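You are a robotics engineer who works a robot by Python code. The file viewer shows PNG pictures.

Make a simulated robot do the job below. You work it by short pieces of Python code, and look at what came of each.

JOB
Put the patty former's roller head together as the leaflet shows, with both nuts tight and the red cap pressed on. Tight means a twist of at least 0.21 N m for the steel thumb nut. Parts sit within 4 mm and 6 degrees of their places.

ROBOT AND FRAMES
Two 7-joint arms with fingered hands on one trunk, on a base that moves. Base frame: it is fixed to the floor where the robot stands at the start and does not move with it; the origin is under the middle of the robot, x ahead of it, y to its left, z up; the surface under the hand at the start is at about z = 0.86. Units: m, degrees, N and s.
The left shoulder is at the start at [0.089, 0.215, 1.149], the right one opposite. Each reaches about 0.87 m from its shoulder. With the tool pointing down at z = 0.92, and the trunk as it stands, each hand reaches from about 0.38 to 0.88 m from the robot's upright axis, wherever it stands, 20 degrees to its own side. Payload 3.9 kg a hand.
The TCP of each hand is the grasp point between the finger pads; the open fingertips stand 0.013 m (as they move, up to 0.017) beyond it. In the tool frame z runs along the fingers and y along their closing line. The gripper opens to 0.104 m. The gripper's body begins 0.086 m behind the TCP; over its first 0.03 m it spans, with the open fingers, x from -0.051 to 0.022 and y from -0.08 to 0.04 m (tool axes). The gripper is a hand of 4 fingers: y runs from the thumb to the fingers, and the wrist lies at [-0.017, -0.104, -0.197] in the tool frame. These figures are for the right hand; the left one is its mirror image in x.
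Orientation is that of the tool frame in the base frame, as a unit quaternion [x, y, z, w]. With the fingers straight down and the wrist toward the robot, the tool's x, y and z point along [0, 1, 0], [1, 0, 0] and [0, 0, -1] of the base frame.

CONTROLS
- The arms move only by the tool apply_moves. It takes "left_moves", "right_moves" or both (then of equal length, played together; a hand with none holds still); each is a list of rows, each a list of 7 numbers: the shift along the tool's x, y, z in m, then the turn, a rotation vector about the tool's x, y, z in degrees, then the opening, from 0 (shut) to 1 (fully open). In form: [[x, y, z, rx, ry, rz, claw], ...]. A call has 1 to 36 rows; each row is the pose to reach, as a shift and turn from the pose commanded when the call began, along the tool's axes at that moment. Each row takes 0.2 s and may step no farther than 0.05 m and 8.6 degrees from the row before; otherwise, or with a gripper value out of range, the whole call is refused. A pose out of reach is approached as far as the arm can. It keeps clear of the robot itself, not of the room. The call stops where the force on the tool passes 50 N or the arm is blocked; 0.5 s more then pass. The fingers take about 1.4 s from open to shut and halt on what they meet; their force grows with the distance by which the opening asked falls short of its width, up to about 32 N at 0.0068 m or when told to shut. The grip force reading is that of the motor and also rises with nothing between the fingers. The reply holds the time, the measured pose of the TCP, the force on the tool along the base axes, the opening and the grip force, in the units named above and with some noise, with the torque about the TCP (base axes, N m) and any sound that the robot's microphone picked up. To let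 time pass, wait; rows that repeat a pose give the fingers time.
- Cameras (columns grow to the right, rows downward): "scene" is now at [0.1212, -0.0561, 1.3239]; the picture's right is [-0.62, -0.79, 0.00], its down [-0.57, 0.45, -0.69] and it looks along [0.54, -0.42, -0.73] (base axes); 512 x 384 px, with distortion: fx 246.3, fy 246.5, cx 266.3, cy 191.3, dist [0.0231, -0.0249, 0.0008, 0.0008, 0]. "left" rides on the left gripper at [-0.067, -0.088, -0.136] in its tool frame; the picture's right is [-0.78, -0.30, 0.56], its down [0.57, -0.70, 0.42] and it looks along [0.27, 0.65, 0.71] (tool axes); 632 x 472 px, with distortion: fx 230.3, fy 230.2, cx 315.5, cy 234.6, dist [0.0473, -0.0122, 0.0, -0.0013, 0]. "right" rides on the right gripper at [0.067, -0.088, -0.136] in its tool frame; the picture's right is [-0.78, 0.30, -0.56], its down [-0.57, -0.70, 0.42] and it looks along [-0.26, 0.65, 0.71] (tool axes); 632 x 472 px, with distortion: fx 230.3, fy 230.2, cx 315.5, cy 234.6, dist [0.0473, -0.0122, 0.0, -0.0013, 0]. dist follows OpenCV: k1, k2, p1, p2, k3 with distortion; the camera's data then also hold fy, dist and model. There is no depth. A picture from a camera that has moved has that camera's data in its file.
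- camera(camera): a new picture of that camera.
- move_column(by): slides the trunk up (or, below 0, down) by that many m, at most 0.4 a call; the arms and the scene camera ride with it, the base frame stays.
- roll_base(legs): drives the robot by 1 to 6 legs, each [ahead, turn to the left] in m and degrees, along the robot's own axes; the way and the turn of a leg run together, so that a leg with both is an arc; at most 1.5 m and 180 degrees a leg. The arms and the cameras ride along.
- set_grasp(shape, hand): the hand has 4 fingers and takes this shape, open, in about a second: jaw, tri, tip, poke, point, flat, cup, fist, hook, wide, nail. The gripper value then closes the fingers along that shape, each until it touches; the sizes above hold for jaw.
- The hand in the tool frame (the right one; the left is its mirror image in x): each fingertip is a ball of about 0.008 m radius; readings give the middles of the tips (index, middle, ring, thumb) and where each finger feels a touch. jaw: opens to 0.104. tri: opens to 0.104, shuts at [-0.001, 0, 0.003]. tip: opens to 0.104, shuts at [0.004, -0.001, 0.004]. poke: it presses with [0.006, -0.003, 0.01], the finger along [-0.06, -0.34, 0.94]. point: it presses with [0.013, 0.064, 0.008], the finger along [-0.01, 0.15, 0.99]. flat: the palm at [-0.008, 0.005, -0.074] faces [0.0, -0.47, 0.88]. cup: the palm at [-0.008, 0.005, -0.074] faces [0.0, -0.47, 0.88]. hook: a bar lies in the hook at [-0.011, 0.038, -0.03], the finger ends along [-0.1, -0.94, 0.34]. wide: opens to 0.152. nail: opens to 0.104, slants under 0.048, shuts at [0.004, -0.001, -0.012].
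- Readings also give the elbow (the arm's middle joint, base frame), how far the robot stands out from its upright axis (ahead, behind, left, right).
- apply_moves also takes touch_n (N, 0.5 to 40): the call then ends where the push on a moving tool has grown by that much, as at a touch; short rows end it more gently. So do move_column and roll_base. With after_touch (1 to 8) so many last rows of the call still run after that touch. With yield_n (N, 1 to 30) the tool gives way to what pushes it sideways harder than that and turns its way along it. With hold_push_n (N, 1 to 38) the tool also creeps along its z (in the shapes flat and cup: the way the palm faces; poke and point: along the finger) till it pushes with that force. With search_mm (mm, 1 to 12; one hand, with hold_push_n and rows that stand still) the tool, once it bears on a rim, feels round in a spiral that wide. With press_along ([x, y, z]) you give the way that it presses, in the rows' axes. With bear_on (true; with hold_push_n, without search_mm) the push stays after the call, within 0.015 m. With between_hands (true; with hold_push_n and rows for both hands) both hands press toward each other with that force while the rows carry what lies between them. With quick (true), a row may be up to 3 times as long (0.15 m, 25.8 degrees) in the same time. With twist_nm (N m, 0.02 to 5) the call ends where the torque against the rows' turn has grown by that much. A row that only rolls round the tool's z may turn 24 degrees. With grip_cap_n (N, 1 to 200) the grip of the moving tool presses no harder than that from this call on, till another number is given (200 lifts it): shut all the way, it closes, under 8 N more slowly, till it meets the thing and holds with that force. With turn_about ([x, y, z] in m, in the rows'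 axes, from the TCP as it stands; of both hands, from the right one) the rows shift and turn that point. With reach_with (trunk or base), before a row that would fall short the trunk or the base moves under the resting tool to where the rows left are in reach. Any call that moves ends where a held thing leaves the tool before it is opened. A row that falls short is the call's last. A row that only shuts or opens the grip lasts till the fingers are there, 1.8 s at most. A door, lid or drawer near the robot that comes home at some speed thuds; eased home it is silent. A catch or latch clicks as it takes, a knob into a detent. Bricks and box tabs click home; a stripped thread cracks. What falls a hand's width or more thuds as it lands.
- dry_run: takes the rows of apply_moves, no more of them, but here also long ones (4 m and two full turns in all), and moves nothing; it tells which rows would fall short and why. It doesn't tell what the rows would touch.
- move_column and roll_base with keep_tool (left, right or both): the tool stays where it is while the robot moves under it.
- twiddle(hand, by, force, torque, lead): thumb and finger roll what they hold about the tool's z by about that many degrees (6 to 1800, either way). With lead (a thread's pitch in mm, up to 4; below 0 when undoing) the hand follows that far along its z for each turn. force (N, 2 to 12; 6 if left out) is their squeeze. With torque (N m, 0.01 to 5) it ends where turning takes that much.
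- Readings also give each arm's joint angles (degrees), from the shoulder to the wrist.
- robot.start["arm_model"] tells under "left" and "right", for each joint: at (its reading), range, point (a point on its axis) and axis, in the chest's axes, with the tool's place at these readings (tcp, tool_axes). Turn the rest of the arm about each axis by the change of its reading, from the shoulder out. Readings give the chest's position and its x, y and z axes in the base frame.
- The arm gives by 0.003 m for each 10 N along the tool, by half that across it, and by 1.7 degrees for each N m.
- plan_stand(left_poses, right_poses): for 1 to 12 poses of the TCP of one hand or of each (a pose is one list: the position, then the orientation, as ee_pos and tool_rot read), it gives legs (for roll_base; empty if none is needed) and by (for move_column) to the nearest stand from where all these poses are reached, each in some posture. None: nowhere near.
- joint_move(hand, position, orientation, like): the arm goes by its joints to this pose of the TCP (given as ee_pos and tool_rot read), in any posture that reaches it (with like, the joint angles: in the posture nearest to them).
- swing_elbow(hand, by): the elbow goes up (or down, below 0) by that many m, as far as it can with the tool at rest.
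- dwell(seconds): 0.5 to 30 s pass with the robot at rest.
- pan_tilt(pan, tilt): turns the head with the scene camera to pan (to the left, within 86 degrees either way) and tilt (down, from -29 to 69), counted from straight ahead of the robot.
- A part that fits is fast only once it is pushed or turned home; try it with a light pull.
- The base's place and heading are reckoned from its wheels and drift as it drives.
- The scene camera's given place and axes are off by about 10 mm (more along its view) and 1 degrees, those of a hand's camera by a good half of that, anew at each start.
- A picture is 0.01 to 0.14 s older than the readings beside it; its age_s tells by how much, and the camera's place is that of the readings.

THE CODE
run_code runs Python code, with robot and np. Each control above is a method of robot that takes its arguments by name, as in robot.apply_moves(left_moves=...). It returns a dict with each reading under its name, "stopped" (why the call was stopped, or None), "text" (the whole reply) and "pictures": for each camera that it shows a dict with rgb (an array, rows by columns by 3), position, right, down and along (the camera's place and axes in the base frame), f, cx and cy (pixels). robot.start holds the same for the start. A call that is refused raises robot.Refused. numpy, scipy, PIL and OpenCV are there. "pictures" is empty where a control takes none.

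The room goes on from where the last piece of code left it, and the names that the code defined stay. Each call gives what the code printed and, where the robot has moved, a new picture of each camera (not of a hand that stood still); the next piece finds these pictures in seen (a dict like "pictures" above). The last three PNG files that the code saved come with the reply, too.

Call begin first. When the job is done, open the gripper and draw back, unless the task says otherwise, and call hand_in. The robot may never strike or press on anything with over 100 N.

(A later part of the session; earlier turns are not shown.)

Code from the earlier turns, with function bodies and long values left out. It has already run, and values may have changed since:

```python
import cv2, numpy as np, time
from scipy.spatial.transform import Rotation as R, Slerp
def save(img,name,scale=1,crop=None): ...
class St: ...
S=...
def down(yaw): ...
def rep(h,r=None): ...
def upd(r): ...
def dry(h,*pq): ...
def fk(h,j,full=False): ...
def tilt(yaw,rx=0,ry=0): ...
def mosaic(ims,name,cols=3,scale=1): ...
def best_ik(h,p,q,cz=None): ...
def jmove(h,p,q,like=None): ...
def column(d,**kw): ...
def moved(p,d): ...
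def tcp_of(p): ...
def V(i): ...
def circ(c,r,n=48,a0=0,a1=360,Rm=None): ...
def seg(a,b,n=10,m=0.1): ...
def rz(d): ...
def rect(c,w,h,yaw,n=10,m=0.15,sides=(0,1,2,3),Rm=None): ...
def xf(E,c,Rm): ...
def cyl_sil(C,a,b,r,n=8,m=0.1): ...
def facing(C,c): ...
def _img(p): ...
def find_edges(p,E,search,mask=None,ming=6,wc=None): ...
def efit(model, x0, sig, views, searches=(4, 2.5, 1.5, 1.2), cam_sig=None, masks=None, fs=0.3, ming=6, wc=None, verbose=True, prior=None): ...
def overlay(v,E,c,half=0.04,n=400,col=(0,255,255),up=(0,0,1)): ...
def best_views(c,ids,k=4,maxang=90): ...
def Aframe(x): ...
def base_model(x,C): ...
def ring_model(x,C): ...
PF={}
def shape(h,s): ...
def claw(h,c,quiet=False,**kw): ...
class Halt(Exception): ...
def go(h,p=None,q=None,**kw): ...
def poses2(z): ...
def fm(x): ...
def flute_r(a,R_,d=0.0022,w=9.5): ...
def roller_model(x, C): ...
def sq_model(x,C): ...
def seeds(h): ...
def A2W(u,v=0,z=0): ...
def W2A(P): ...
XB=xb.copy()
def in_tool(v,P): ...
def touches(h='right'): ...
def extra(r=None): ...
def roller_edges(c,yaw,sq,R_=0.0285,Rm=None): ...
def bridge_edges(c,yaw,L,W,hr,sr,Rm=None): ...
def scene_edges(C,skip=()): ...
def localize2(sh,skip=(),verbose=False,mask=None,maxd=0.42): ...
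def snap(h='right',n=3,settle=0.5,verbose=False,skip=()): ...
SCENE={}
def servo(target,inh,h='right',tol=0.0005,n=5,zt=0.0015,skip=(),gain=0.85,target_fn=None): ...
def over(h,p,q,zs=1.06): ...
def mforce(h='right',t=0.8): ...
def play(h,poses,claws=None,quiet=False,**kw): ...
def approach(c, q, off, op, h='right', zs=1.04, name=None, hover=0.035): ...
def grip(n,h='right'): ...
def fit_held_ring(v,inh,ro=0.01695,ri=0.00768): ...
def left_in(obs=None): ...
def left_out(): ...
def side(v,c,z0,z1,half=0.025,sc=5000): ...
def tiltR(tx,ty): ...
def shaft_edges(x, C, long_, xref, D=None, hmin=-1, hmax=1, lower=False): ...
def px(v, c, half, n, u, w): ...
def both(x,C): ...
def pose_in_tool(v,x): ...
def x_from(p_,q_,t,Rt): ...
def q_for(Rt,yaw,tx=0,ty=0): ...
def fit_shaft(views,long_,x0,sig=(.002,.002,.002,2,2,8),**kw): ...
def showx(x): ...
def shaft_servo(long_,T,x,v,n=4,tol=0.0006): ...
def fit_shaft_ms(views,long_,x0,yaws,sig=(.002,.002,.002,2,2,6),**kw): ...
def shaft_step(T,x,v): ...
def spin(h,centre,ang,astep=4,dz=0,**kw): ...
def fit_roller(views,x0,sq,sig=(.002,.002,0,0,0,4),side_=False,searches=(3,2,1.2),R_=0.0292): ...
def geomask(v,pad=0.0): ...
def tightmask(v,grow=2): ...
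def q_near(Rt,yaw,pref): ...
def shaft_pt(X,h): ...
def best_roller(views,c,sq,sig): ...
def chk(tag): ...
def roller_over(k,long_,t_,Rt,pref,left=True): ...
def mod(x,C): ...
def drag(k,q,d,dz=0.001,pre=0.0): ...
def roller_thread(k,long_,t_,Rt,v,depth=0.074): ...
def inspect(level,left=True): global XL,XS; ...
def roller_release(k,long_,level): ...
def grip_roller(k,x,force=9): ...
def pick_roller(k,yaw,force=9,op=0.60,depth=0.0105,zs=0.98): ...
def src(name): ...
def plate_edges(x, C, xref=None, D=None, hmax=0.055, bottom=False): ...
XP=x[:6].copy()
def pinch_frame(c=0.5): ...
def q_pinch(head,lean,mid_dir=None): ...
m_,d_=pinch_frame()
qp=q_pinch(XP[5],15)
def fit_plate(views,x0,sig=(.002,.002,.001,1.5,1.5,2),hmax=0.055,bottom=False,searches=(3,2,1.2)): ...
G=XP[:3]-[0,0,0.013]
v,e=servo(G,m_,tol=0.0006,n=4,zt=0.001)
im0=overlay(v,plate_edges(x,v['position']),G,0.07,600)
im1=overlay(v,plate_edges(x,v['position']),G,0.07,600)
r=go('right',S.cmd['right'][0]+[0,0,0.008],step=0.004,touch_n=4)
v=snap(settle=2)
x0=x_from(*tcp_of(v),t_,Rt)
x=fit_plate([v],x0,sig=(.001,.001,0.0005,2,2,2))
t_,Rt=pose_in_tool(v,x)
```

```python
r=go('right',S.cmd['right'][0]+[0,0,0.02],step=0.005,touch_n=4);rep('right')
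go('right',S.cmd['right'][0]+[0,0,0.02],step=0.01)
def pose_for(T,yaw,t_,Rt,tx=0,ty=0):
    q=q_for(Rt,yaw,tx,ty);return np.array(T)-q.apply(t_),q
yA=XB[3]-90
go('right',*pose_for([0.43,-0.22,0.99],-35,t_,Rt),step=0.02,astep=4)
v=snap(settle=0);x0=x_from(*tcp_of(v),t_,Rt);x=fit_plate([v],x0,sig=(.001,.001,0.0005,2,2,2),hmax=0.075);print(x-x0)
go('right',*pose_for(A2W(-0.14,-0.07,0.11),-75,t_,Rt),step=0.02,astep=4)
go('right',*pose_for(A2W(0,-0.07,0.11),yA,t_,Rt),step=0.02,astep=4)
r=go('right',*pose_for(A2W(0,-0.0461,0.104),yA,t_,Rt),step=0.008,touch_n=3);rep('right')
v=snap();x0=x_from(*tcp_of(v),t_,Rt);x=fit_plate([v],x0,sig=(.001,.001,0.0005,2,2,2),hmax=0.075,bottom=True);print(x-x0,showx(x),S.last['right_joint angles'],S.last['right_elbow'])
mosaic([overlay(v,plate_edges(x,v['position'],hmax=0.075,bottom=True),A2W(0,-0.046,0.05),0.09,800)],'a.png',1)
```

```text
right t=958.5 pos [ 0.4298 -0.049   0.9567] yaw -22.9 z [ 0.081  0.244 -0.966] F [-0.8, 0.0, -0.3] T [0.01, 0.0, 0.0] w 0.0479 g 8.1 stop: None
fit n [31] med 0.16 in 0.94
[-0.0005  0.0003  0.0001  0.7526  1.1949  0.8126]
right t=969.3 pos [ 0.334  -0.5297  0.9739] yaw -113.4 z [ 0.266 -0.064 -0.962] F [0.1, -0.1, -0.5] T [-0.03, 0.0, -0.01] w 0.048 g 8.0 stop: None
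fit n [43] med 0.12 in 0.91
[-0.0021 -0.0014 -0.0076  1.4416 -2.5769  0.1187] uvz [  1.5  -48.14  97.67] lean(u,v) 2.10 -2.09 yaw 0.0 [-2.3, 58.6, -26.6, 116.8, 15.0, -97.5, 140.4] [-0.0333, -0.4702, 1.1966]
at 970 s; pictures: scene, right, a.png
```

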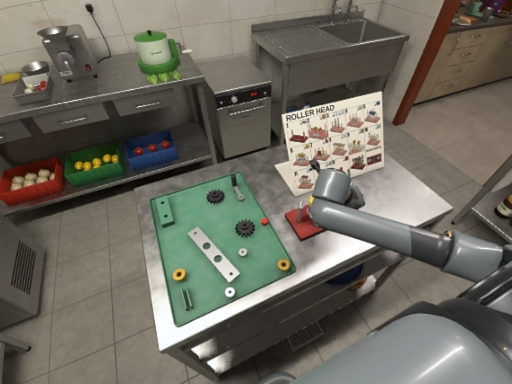

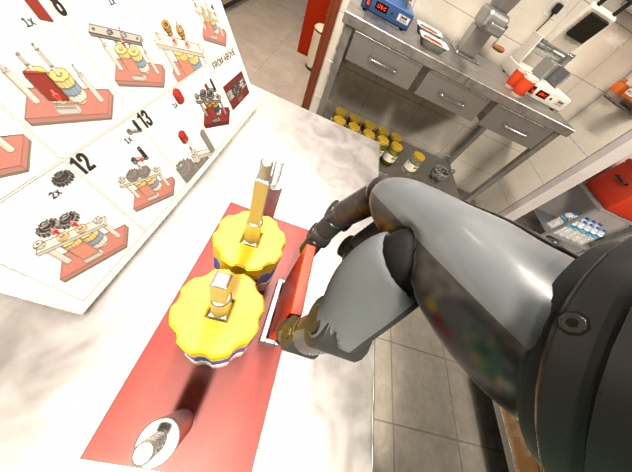

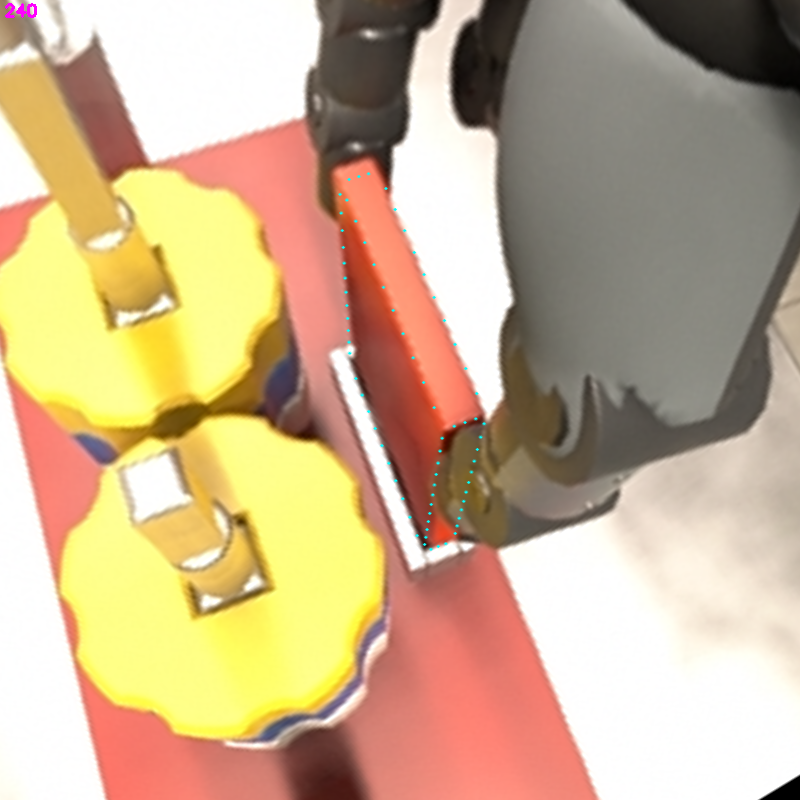

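```python
left_in()
vl=snap('left');v=snap(settle=0);x0=x_from(*tcp_of(v),t_,Rt)
x=fit_plate([v,vl],x0,sig=(.001,.001,0.0005,2,2,2),hmax=0.075,searches=(2.5,1.8,1.2));print(x-x0,showx(x))
def slot_edges(C=None):
    o,Q=Aframe(XB);return xf(np.vstack([rect([0,-0.0461,0.0178],0.0551,0.0094,0,8),rect([0,-0.0461,0.0178],0.062,0.0176,0,8)]),o,Q)
mosaic([overlay(w,[plate_edges(x,w['position'],hmax=0.075,bottom=True),slot_edges()],A2W(0,-0.046,0.06),0.065,800) for w in (v,vl)],'a.png',2)
```

```text
fit n [29, 41] med 0.20 in 0.81
[ 0.0006  0.0013  0.0012  1.4594 -0.4964  0.5726] uvz [ -1.43 -46.07 106.02] lean(u,v) 1.60 -0.08 yaw 0.5
at 976 s; pictures: scene, left, a.png
```

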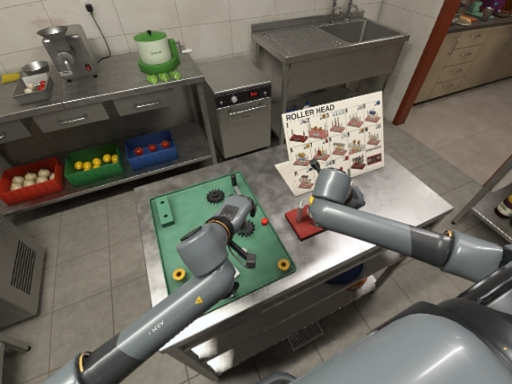

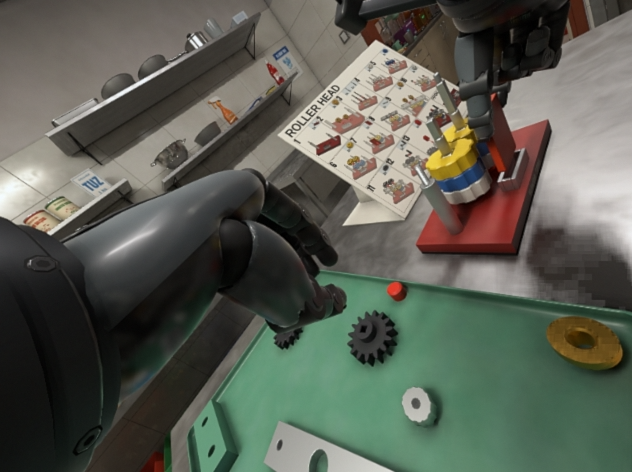

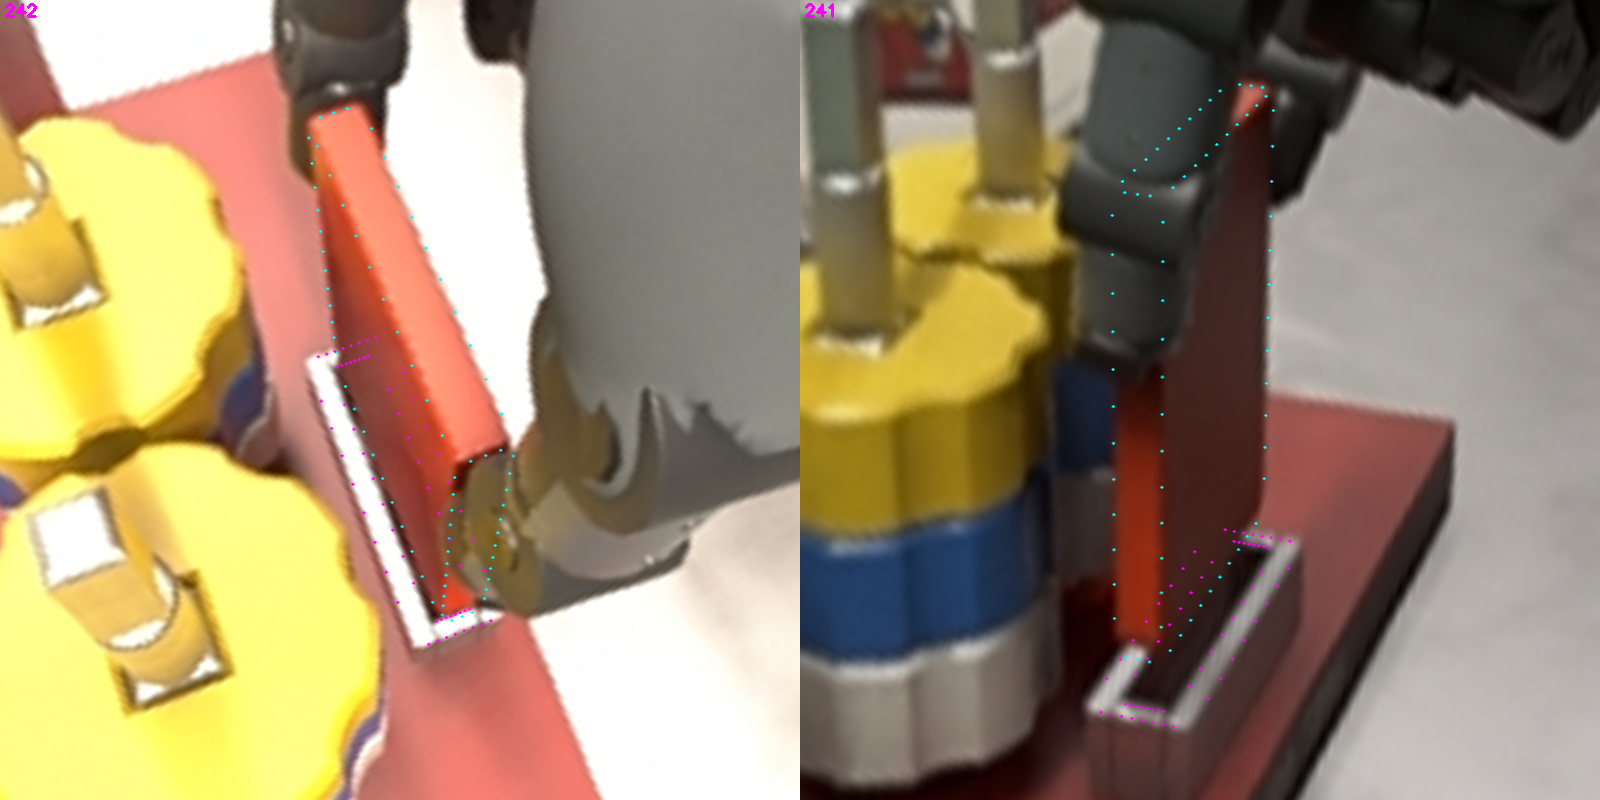

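```python
t_,Rt=pose_in_tool(v,x)
def relmove(v,t_,Rt,T,yaw,tx=0,ty=0,**kw):
    # shift commanded pose by the difference between wanted and seen tool pose
    p_,q_=tcp_of(v);pw,qw=pose_for(T,yaw,t_,Rt,tx,ty);pc,qc=S.cmd['right']
    return go('right',pc+(pw-p_),(qw*q_.inv())*qc,**kw)
r=relmove(v,t_,Rt,A2W(0,-0.0461,0.099),yA,step=0.003,touch_n=2);rep('right')
vl=snap('left');v=snap(settle=0);x0=x_from(*tcp_of(v),t_,Rt)
x=fit_plate([v,vl],x0,sig=(.001,.001,0.0005,1,1,1),hmax=0.072,searches=(2,1.5,1.2));print(showx(x0));print(showx(x),W2A(shaft_pt(x,-0.078))*1000)
mosaic([overlay(w,[plate_edges(x,w['position'],hmax=0.075,bottom=True),slot_edges()],A2W(0,-0.046,0.03),0.045,800) for w in (v,vl)],'a.png',2)
```

```text
right t=977.1 pos [ 0.3338 -0.5324  0.967 ] yaw -113.7 z [ 0.26  -0.083 -0.962] F [-0.7, 0.4, -0.1] T [0.0, -0.01, -0.01] w 0.048 g 8.5 stop: None
fit n [31, 40] med 0.20 in 0.82
uvz [  0.08 -46.45  98.55] lean(u,v) 0.39 0.10 yaw 0.2
uvz [  0.46 -46.53  98.89] lean(u,v) 0.81 -0.01 yaw 0.2 [ -0.6508 -46.5141  20.8972]
at 978 s; pictures: scene, right, a.png
```

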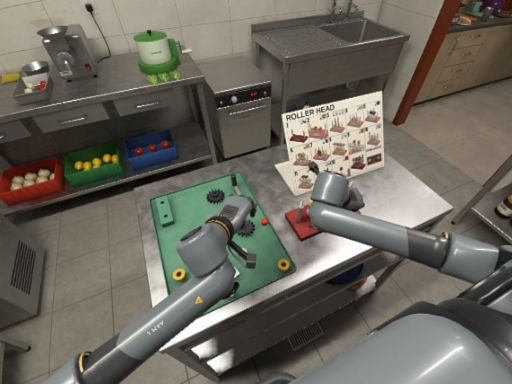

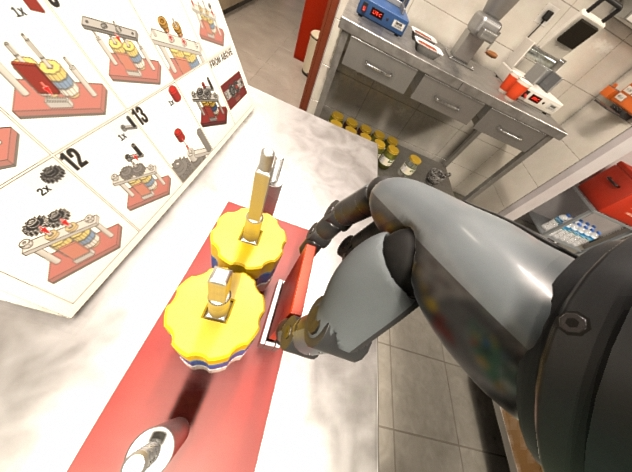

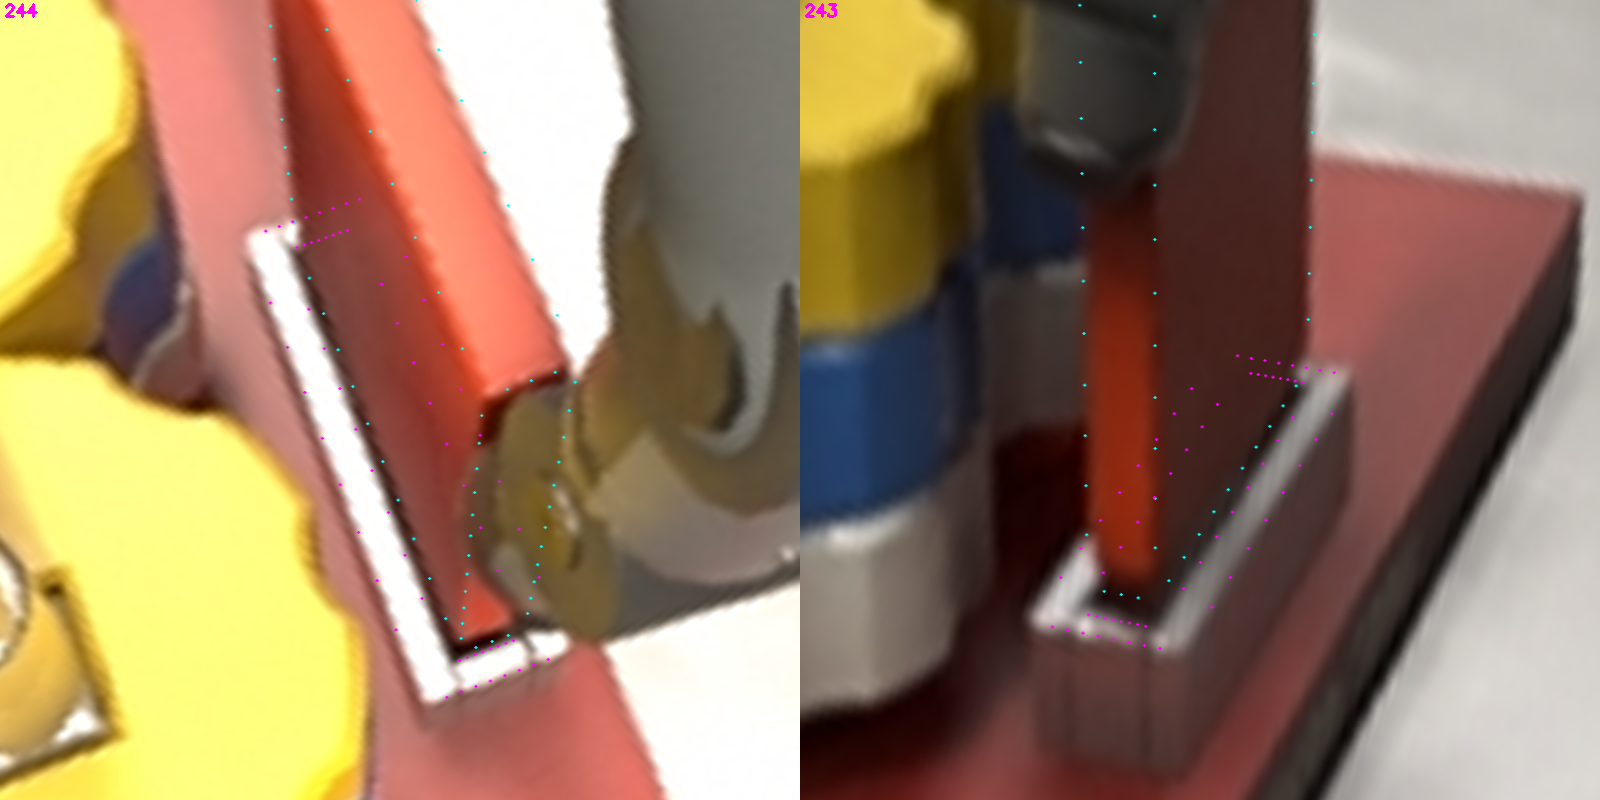

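```python
t_,Rt=pose_in_tool(v,x)
r=relmove(v,t_,Rt,A2W(0,-0.0461,0.088),yA,step=0.002,touch_n=2,ease=False);rep('right')
if not r['stopped']:
    r=go('right',S.cmd['right'][0]+[0,0,-0.014],step=0.002,touch_n=2,ease=False);rep('right')
vl=snap('left');v=snap(settle=0);x0=x_from(*tcp_of(v),t_,Rt)
x=fit_plate([v,vl],x0,sig=(.001,.001,0.0005,1,1,1),hmax=0.052,searches=(2,1.5,1.2));print(showx(x0));print(showx(x),W2A(shaft_pt(x,-0.078))*1000,S.last['right_mean force'])
mosaic([overlay(w,[plate_edges(x,w['position']),slot_edges()],A2W(0,-0.046,0.045),0.06,700) for w in (v,vl)],'a.png',2)
```

```text
right t=979.1 pos [ 0.3363 -0.5335  0.958 ] yaw -114.2 z [ 0.249 -0.104 -0.963] F [0.4, 1.1, 0.1] T [0.02, -0.01, -0.01] w 0.048 g 7.8 stop: None
right t=981.1 pos [ 0.3344 -0.5315  0.9465] yaw -114.1 z [ 0.254 -0.103 -0.962] F [0.3, -0.4, -0.4] T [0.01, 0.03, 0.05] w 0.048 g 8.1 stop: stopped in row 7 (right hand): the force on the tool changed by as much as was asked; the commanded pose now lies on the row's line, as far along as the tool got
fit n [27, 34] med 0.20 in 0.80
uvz [  0.   -46.4   78.59] lean(u,v) -0.31 -0.08 yaw -0.2
uvz [  0.15 -46.02  77.97] lean(u,v) 0.76 0.25 yaw -0.6 [ -0.8839 -46.3665  -0.0264] [0.27, -0.32, -0.17]
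at 982 s; pictures: scene, right, a.png
```

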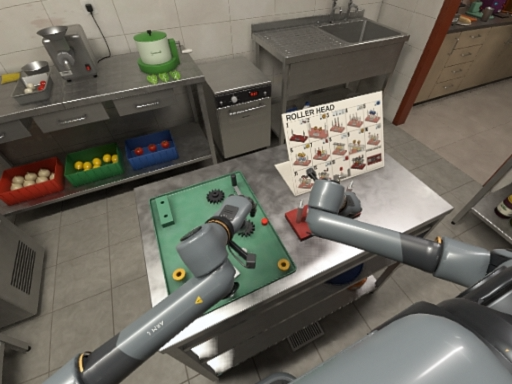

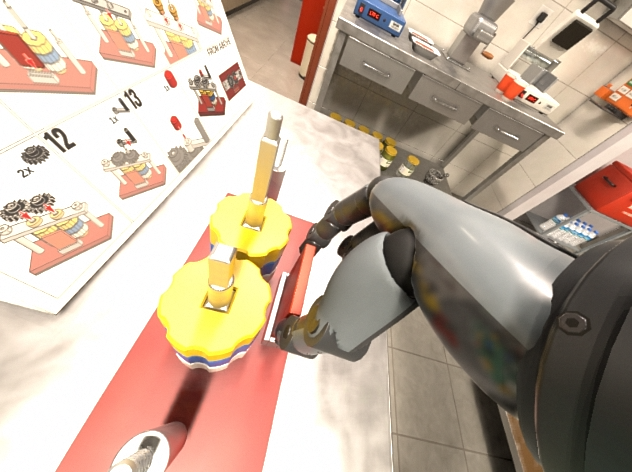

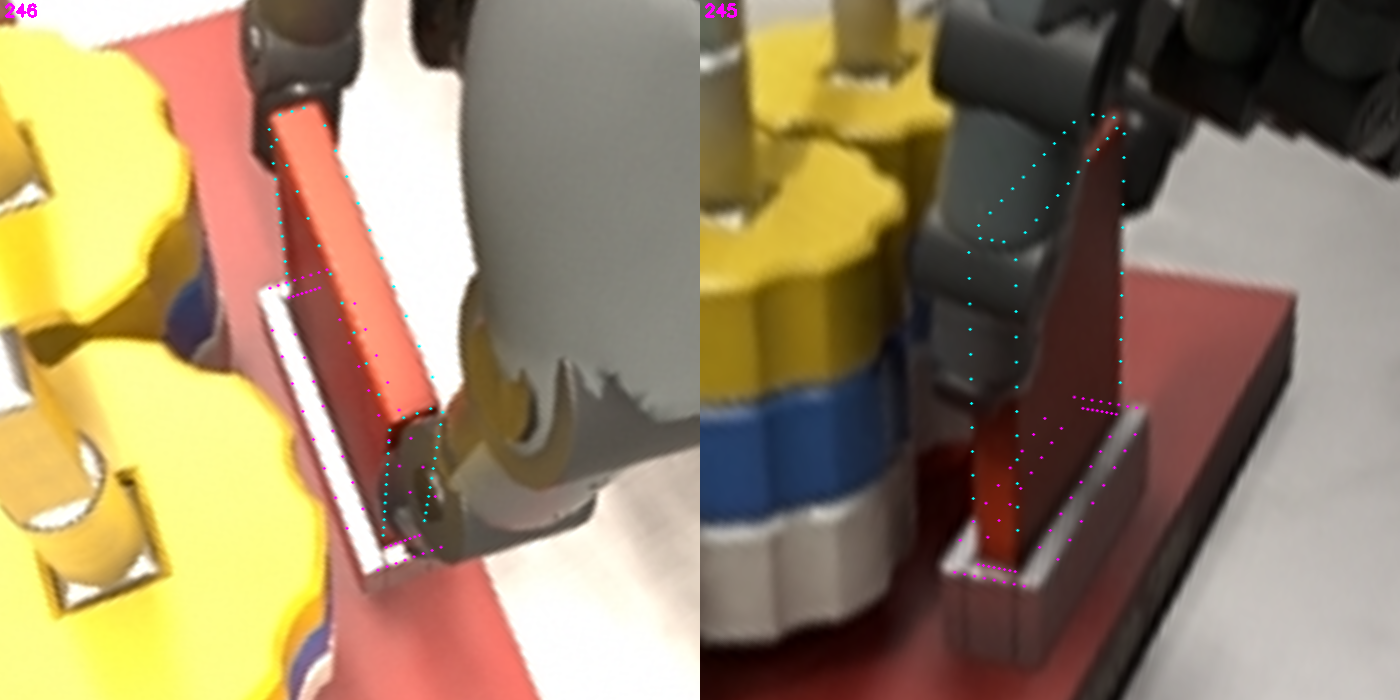

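```python
claw('right',0.0,grip_cap_n=3,quiet=True);claw('right',0.64,quiet=True);print(extra()[1:])
o,Q=Aframe(XB);U_,V_=Q[:,0],Q[:,1]
r=go('right',S.cmd['right'][0]+[0,0,0.03],step=0.008,touch_n=3);rep('right')
go('right',S.cmd['right'][0]-V_*0.04+[0,0,0.02],step=0.02)
go('right',A2W(0.0,-0.10,0.2),down(-60))
go('right',A2W(0.05,-0.09,0.17),tilt(-15,-15,0))
v=snap();vl=snap('left',settle=0)
XPL=fit_plate([v,vl],np.r_[A2W(0,-0.0461,0.078),0,0,yA],sig=(.001,.001,0.001,1,1,1),hmax=0.052);print(showx(XPL))
mosaic([overlay(w,[plate_edges(XPL,w['position']),slot_edges()],A2W(0,-0.02,0.06),0.11,700) for w in (v,vl)],'a.png',2)
save(v['rgb'],'b.png',2)
```

```text
[]
right t=985.4 pos [ 0.3339 -0.5334  0.9774] yaw -114.3 z [ 0.253 -0.103 -0.962] F [-0.4, -0.3, 0.0] T [-0.03, 0.0, -0.05] w 0.0704 g 0.0 stop: None
fit n [50, 62] med 0.14 in 0.91
uvz [  0.12 -45.94  78.15] lean(u,v) 0.30 0.19 yaw -0.7
at 992 s; pictures: scene, right, a.png, b.png
```

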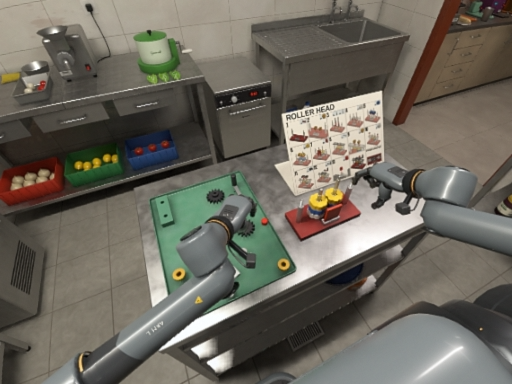

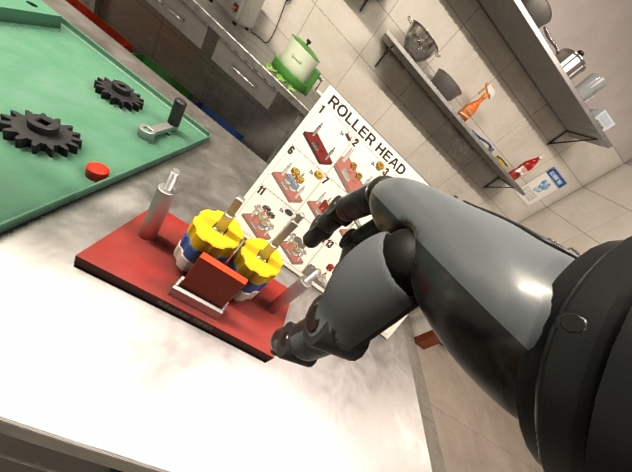

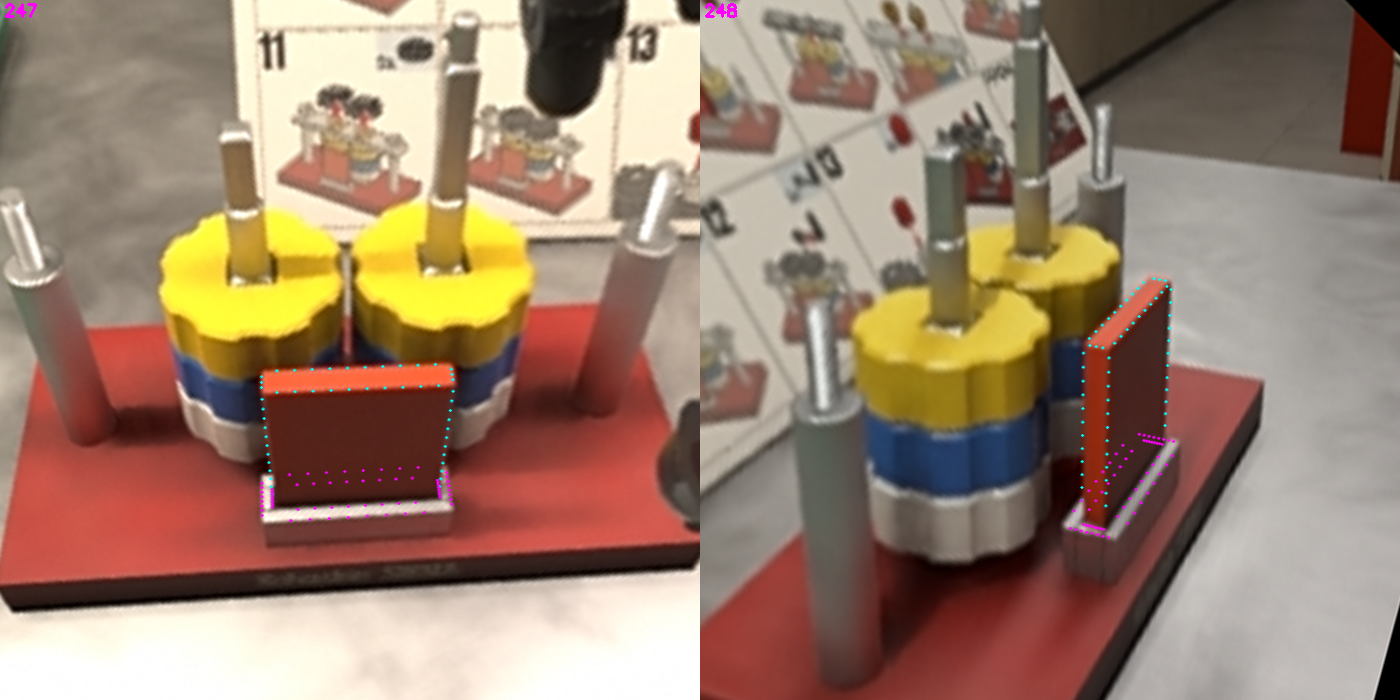

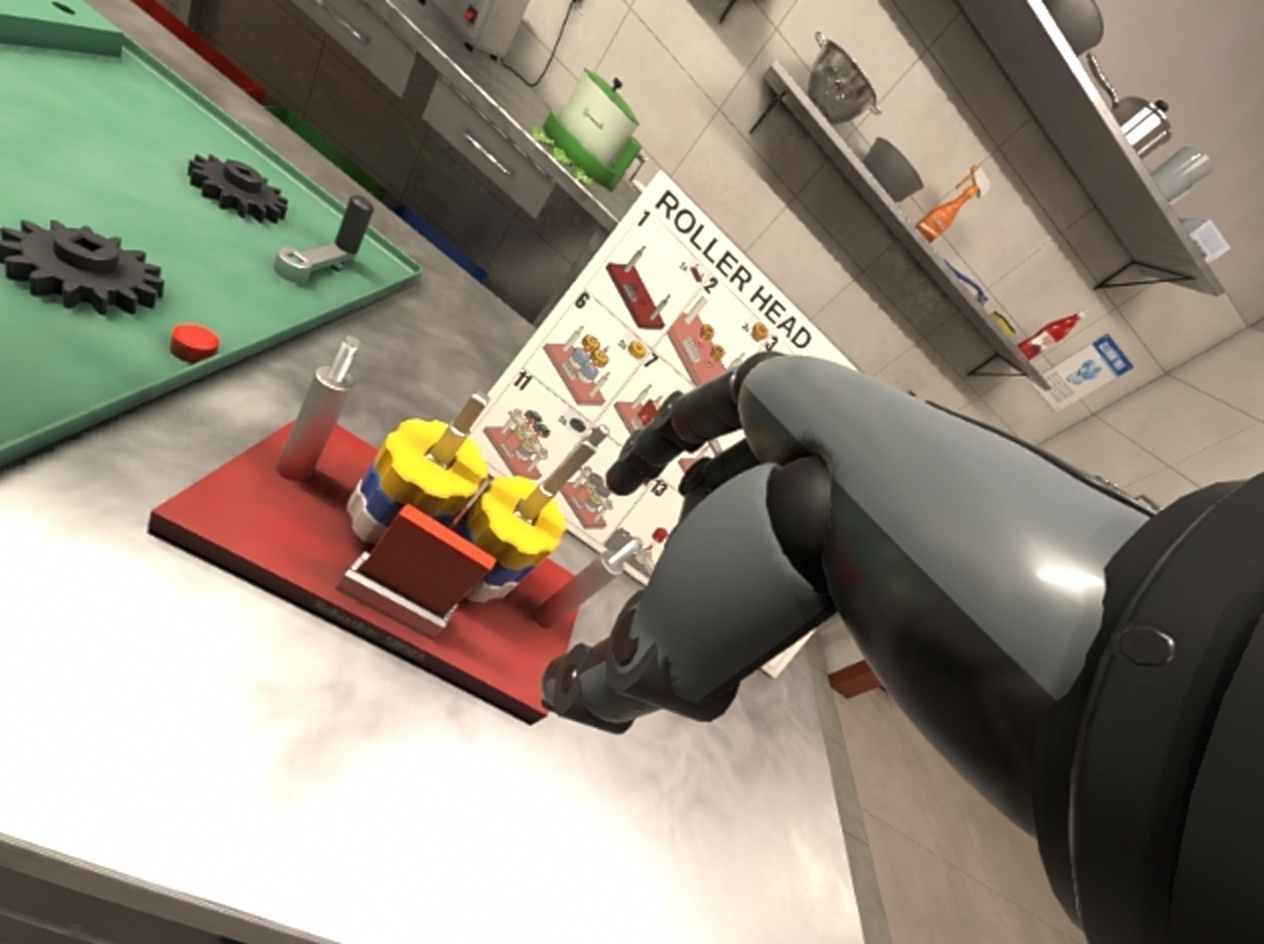

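```python
left_out()
PB=PF['bridge']
for cz in (1.26,1.30,1.36):
    for nm,p,q in (('pick93',PB[:3],down(93.3)),('pick93hi',PB[:3]+[0,0,0.1],down(93.3)),('pick-87',PB[:3],down(-86.7)),('pick-87hi',PB[:3]+[0,0,0.1],down(-86.7)),('place',A2W(0,0,0.095),down(-15)),('placehi',A2W(0,0,0.19),down(-15))):
        j,c=best_ik('right',p,q,cz);print(cz,nm,None if j is None else j.round(0),c)
ids=best_views(PB[:3],[i for i,s in enumerate(S.shots) if s['hand']!='scene'],40);
el=lambda i:np.degrees(np.arctan2(V(i)['position'][2]-PB[2],np.linalg.norm((V(i)['position']-PB[:3])[:2])))
ids=sorted(ids,key=el)[:3];print(ids,[el(i) for i in ids])
mosaic([overlay(V(i),[bridge_edges(PB[:3],*PB[3:]),xf(rect([0,0,-0.012],PB[4],PB[5],0,30,0.02),PB[:3],rz(PB[3]))],PB[:3],0.09,600) for i in ids],'a.png',3)
```

```text
1.26 pick93 [ 49.  38. -55.  88.  93. -69. -63.] 0.2835781182534213
1.26 pick93hi [ 57.  45. -54.  97. 101. -73. -55.] 0.3501017007417539
1.26 pick-87 [  61.   22.  -81.   90.   46. -111.  151.] 1.6200026099026756
1.26 pick-87hi [  81.   31.  -87.  101.   69. -110.  158.] 1.7639818999757864
1.26 place [-11.  63.   4. 119.  50. -62.  24.] 0.3608413195286929
1.26 placehi [ -6.  67.  15. 122.  60. -74.  24.] 0.5098694500605584
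1.3 pick93 [ 48.  36. -59.  83.  94. -66. -67.] 0.27196755684412793
1.3 pick93hi [ 55.  44. -57.  94. 100. -70. -58.] 0.3175589076309312
1.3 pick-87 [  29.   -3.  -46.   72.  -14. -111.  117.] 1.4572072517023111
1.3 pick-87hi [  74.   28.  -86.   98.   62. -110.  157.] 1.7164978374548399
1.3 place [-11.  61.  -0. 116.  46. -58.  24.] 0.2919895473931843
1.3 placehi [ -9.  66.  10. 122.  56. -69.  24.] 0.451079103172926
1.36 pick93 [ 42.  26. -52.  72.  85. -68. -74.] 0.2777122325599052
1.36 pick93hi [ 49.  38. -55.  88.  93. -69. -63.] 0.28357811825342116
1.36 pick-87 [  31.   -1.  -53.   63.   -6. -104.  125.] 1.2664913122461265
1.36 pick-87hi [  61.   22.  -81.   90.   46. -111.  151.] 1.6200026099026765
1.36 place [-10.  58.  -8. 110.  41. -50.  24.] 0.19492346476007852
1.36 placehi [-11.  63.   4. 119.  49. -62.  24.] 0.35225484773537646
[128, 129, 127] [np.float64(30.95694460381476), np.float64(30.95939868578828), np.float64(31.03387757390656)]
at 997 s; pictures: scene, left, a.png
```

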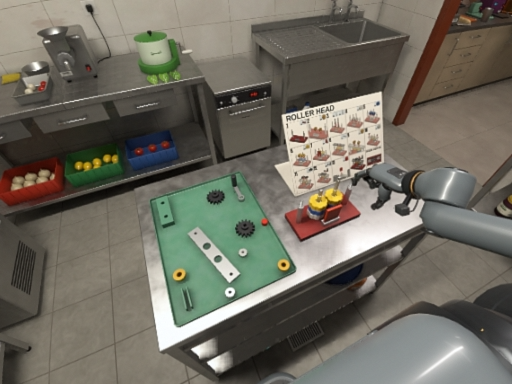

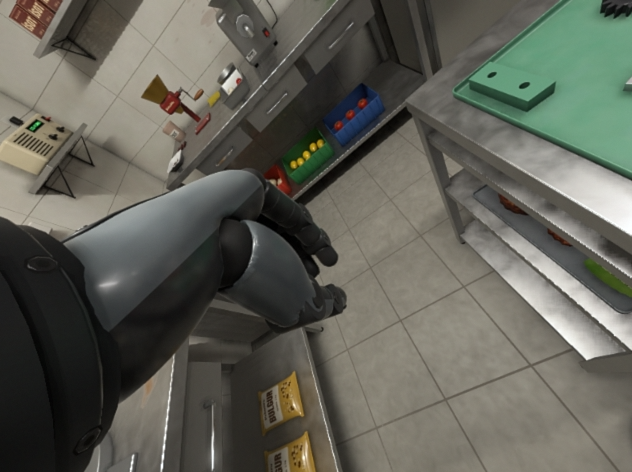

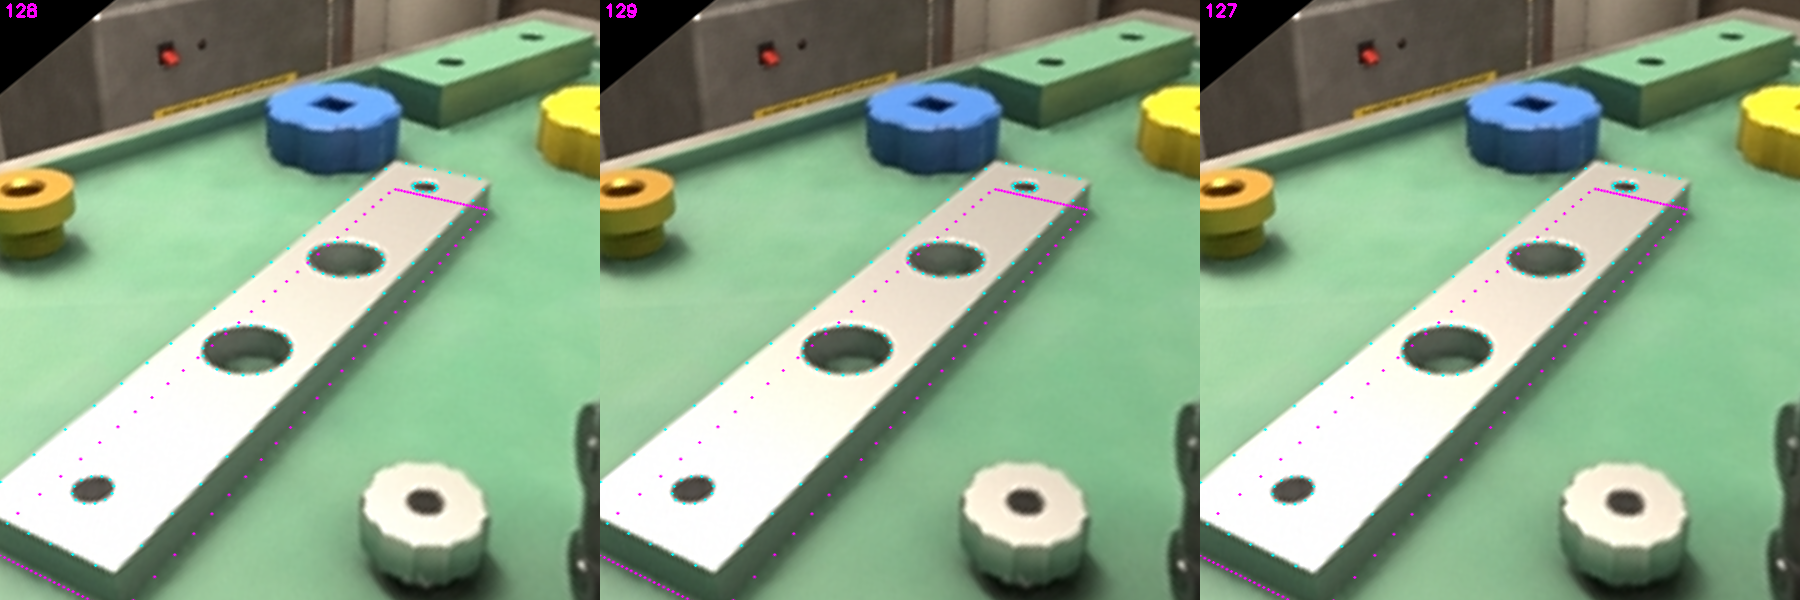

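```python
go('right',A2W(0.0,-0.09,0.24),down(-15))
shape('right','jaw');claw('right',0.47,quiet=True,grip_cap_n=20);r=upd(robot.dwell(seconds=0.5));print(r['right_gripper_width'],r['right_fingertips'])
column(1.30-S.last['chest position'][2])
qb=tilt(93.3,0,-2)
go('right',[0.47,-0.33,1.07],down(40))
SCENE.pop('bridge',None);PF['n1'][2]=0.880
offb=np.array([-0.003,-0.0015,-0.0005])
go('right',PB[:3]+[0,0,0.08]-qb.apply(offb),qb)
go('right',PB[:3]+[0,0,0.025]-qb.apply(offb),step=0.02)
v,e=servo(PB[:3]+[0,0,0.025],offb,tol=0.0008,n=3)
def fit_bridge(views,x0,sig=(.002,.002,0,0,0,1),searches=(3,2,1.2)):
    x,_=efit(br_model,x0,sig,views,masks=[tightmask(w) for w in views],searches=searches);return x
def br_model(x,C=None): return bridge_edges(x[:3],x[5],*PB[4:],Rm=tiltR(x[3],x[4]))
XBR=np.r_[PB[:3],0,0,PB[3]]
x=fit_bridge([v],XBR);print(x-XBR)
mosaic([overlay(v,br_model(x),PB[:3],0.12,900)],'a.png',1)
```

```text
0.048 [[0.0093, 0.0323, 0.0033], [-0.0104, 0.0316, 0.0052], [-0.032, 0.0319, 0.001], [0.0, -0.0343, 0.0033]]
chest [-0.0003, -0.0006, 1.3014] None
Traceback (most recent call last):
  File "code121", line 8, in <module>
    go('right',PB[:3]+[0,0,0.08]-qb.apply(offb),qb)
    ~~^^^^^^^^^^^^^^^^^^^^^^^^^^^^^^^^^^^^^^^^^^^^^
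Halt: right hand would fall short: row 1 (row 1: joint 1, 2 at its end (1 is at the shoulder); short by 0.161 m and 42.0 degrees; another posture of the arm reaches the last pose; with reach_with the robot looks for a place from which the rows are in reach)
right fingertips at the last pose, as now bent (base frame): [[0.489, -0.135, 0.949], [0.51, -0.134, 0.95], [0.531, -0.133, 0.953], [0.503, -0.2, 0.95]]
at 1006 s; pictures: scene, right, left
```

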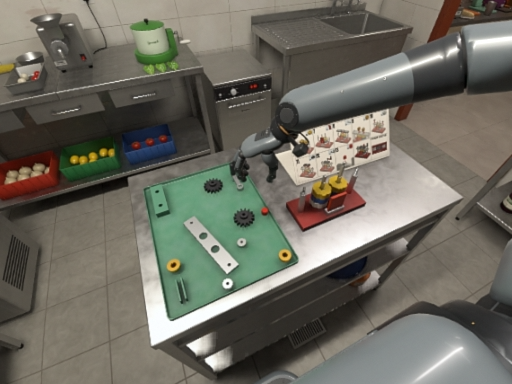

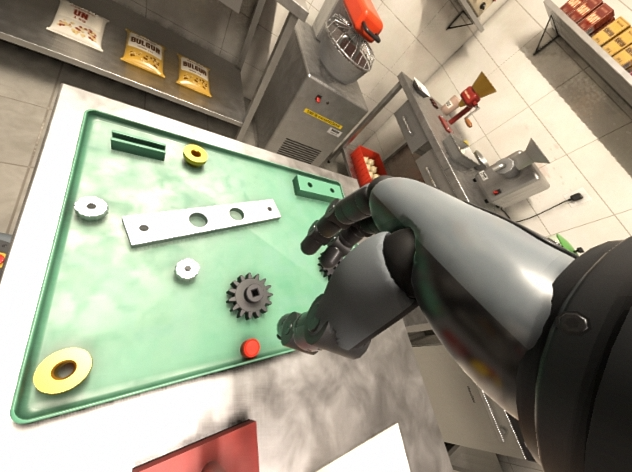

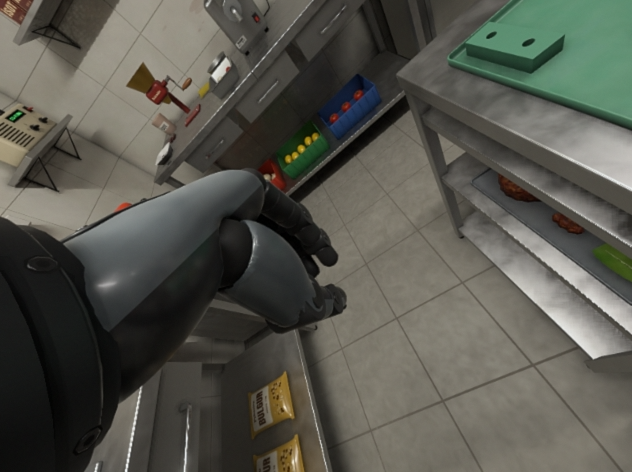

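```python
print(S.last['right_joint angles'],S.last['right_elbow'])
p,q=S.cmd['right'];print(best_ik('right',p,q))
```

```text
[-64.4, 139.0, 54.7, 110.9, 129.2, -25.8, -26.5] [0.0993, -0.4634, 1.4368]
(array([ 24.8404,  62.4831, -20.6672, 119.5973,  77.8686, -69.2492, -10.2564]), 0.3810424506064227)
at 1006 s; pictures: none, as the robot has not moved
```

```python
r=upd(robot.swing_elbow(hand='right',by=-0.25));print(r['stopped'],r['right_joint angles'],r['right_elbow'],extra()[1:]);rep('right')
print(dry('right',(PB[:3]+[0,0,0.08]-qb.apply(offb),qb))[:300])
```

```text
None [-66.4, 138.2, 56.8, 111.1, 126.8, -26.4, -25.0] [0.0982, -0.4685, 1.4319] []
right t=1006.4 pos [ 0.4698 -0.3271  1.068 ] yaw 40.3 z [-0.001  0.003 -1.   ] F [0.0, 0.0, -0.8] T [-0.01, -0.01, -0.04] w 0.048 g 0.0 stop: None
right hand would fall short: row 1 (row 1: joint 1, 2 at its end (1 is at the shoulder); short by 0.161 m and 42.0 degrees; another posture of the arm reaches the last pose; with reach_with the robot looks for a place from which the rows are in reach)
right fingertips at the last pose, as now bent (
at 1006 s; pictures: scene
```

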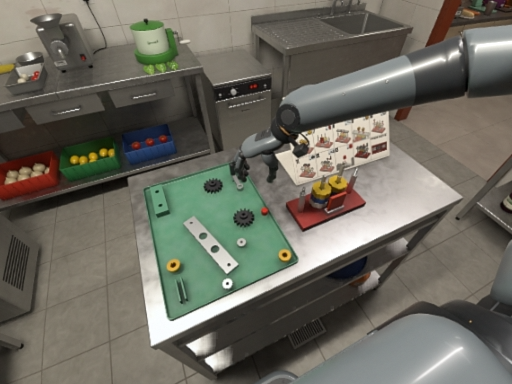

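```python
def jpath(h,j0,j1,n=10):
    ch=np.array(S.last['chest position']);Rh=R.from_euler('z',S.last['robot x, y, heading'][2],degrees=True)
    for t in np.linspace(0,1,n+1):
        P,Q,pts,axs=fk(h,np.array(j0)*(1-t)+np.array(j1)*t,True)
        W=ch+Rh.apply(P);print('%.1f'%t,W.round(3),'A',W2A(W).round(3),'z',Rh.apply(Q[:,2]).round(2),'elbow',(ch+Rh.apply(pts[3])).round(2),'wrist',(ch+Rh.apply(pts[5])).round(2))
pt=np.array([0.46,-0.22,1.13]);qt=down(50);jt,c=best_ik('right',pt,qt);print(jt,c)
jpath('right',S.last['right_joint angles'],jt)
print(dry('right',(np.array([0.45,-0.33,1.14]),down(25)))[:200])
```

```text
[ 49.4404  70.0349 -41.0671 127.6512  87.3357 -62.6557  -0.082 ] 0.5614083907866251
0.0 [ 0.469 -0.326  1.069] A [-0.232  0.024  0.188] z [-0.  0. -1.] elbow [ 0.1  -0.47  1.43] wrist [ 0.4  -0.41  1.27]
0.1 [ 0.458 -0.391  1.101] A [-0.167  0.03   0.22 ] z [ 0.02 -0.08 -1.  ] elbow [ 0.06 -0.48  1.44] wrist [ 0.38 -0.45  1.3 ]
0.2 [ 0.441 -0.439  1.125] A [-0.115  0.026  0.244] z [ 0.03 -0.12 -0.99] elbow [ 0.02 -0.48  1.44] wrist [ 0.35 -0.48  1.33]
0.3 [ 0.424 -0.47   1.139] A [-0.081  0.018  0.257] z [ 0.03 -0.12 -0.99] elbow [-0.01 -0.49  1.43] wrist [ 0.33 -0.51  1.34]
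0.4 [ 0.413 -0.481  1.14 ] A [-0.067  0.01   0.259] z [ 0.04 -0.09 -1.  ] elbow [-0.03 -0.5   1.4 ] wrist [ 0.32 -0.52  1.34]
0.5 [ 0.411 -0.474  1.135] A [-0.074  0.006  0.253] z [ 0.04 -0.04 -1.  ] elbow [-0.04 -0.51  1.37] wrist [ 0.31 -0.52  1.33]
0.6 [ 0.418 -0.447  1.126] A [-0.101  0.006  0.245] z [ 0.04  0.02 -1.  ] elbow [-0.03 -0.52  1.34] wrist [ 0.32 -0.51  1.32]
0.7 [ 0.432 -0.405  1.12 ] A [-0.146  0.008  0.239] z [ 0.03  0.06 -1.  ] elbow [-0.01 -0.53  1.31] wrist [ 0.34 -0.48  1.31]
0.8 [ 0.447 -0.349  1.119] A [-0.204  0.008  0.238] z [ 0.01  0.08 -1.  ] elbow [ 0.03 -0.53  1.28] wrist [ 0.37 -0.44  1.31]
0.9 [ 0.458 -0.286  1.123] A [-0.268  0.002  0.242] z [ 0.    0.06 -1.  ] elbow [ 0.07 -0.52  1.27] wrist [ 0.39 -0.38  1.31]
1.0 [ 0.46 -0.22  1.13] A [-0.332 -0.012  0.249] z [ 0.  0. -1.] elbow [ 0.12 -0.51  1.27] wrist [ 0.41 -0.31  1.33]
every row is in reach
right fingertips at the last pose, as now bent (base frame): [[0.475, -0.306, 1.135], [0.484, -0.325, 1.135], [0.493, -0.344, 1.138], [0.42, -0.343, 1.136]]
at 1006 s; pictures: scene
```

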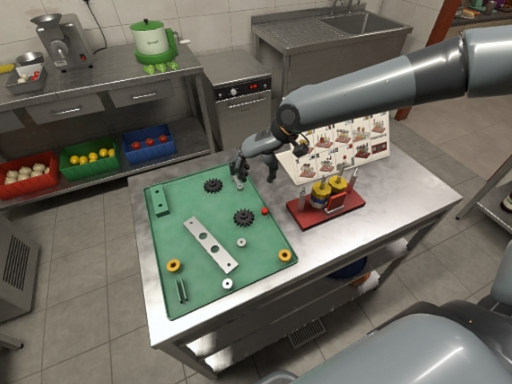

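```python
go('right',np.array([0.45,-0.33,1.14]),down(25));print(S.last['right_joint angles'])
pt=np.array([0.46,-0.22,1.14]);qt=down(50);jt,c=best_ik('right',pt,qt)
jmove('right',pt,qt,like=[42,62,-33,126,87,-68,-5]);print(S.last['right_elbow'])
go('right',PB[:3]+[0,0,0.08]-qb.apply(offb),qb);print(S.last['right_joint angles'],S.last['right_elbow'])
go('right',PB[:3]+[0,0,0.025]-qb.apply(offb),step=0.02)
v,e=servo(PB[:3]+[0,0,0.025],offb,tol=0.0008,n=3)
def fit_bridge(views,x0,sig=(.002,.002,0,0,0,1),searches=(3,2,1.2)):
    x,_=efit(br_model,x0,sig,views,masks=[tightmask(w) for w in views],searches=searches);return x
def br_model(x,C=None): return bridge_edges(x[:3],x[5],*PB[4:],Rm=tiltR(x[3],x[4]))
XBR=np.r_[PB[:3],0,0,PB[3]]
x=fit_bridge([v],XBR);print(x-XBR)
mosaic([overlay(v,br_model(x),PB[:3],0.12,900)],'a.png',1)
```

```text
[-40.4, 131.7, 39.3, 124.1, 110.5, -27.4, 8.2]
right t=1010.7 pos [ 0.4598 -0.2194  1.1399] yaw 50.0 z [ 0.002 -0.001 -1.   ] F [-0.3, 0.3, 0.3] T [0.01, -0.01, -0.01] w 0.048 g 0.1 stop: None
[43.8, 63.7, -32.3, 127.2, 84.4, -70.7, -0.5]
[0.1269, -0.499, 1.2364]
[46.8, 39.3, -49.6, 94.5, 90.5, -73.0, -58.8] [0.2002, -0.4229, 1.163]
  servo err [-0.01  1.15  0.32]
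  servo err [-0.31 -0.49 -0.35]
fit n [80] med 0.17 in 0.89
[-0.0002 -0.0005  0.      0.      0.     -0.3728]
at 1016 s; pictures: scene, right, a.png
```

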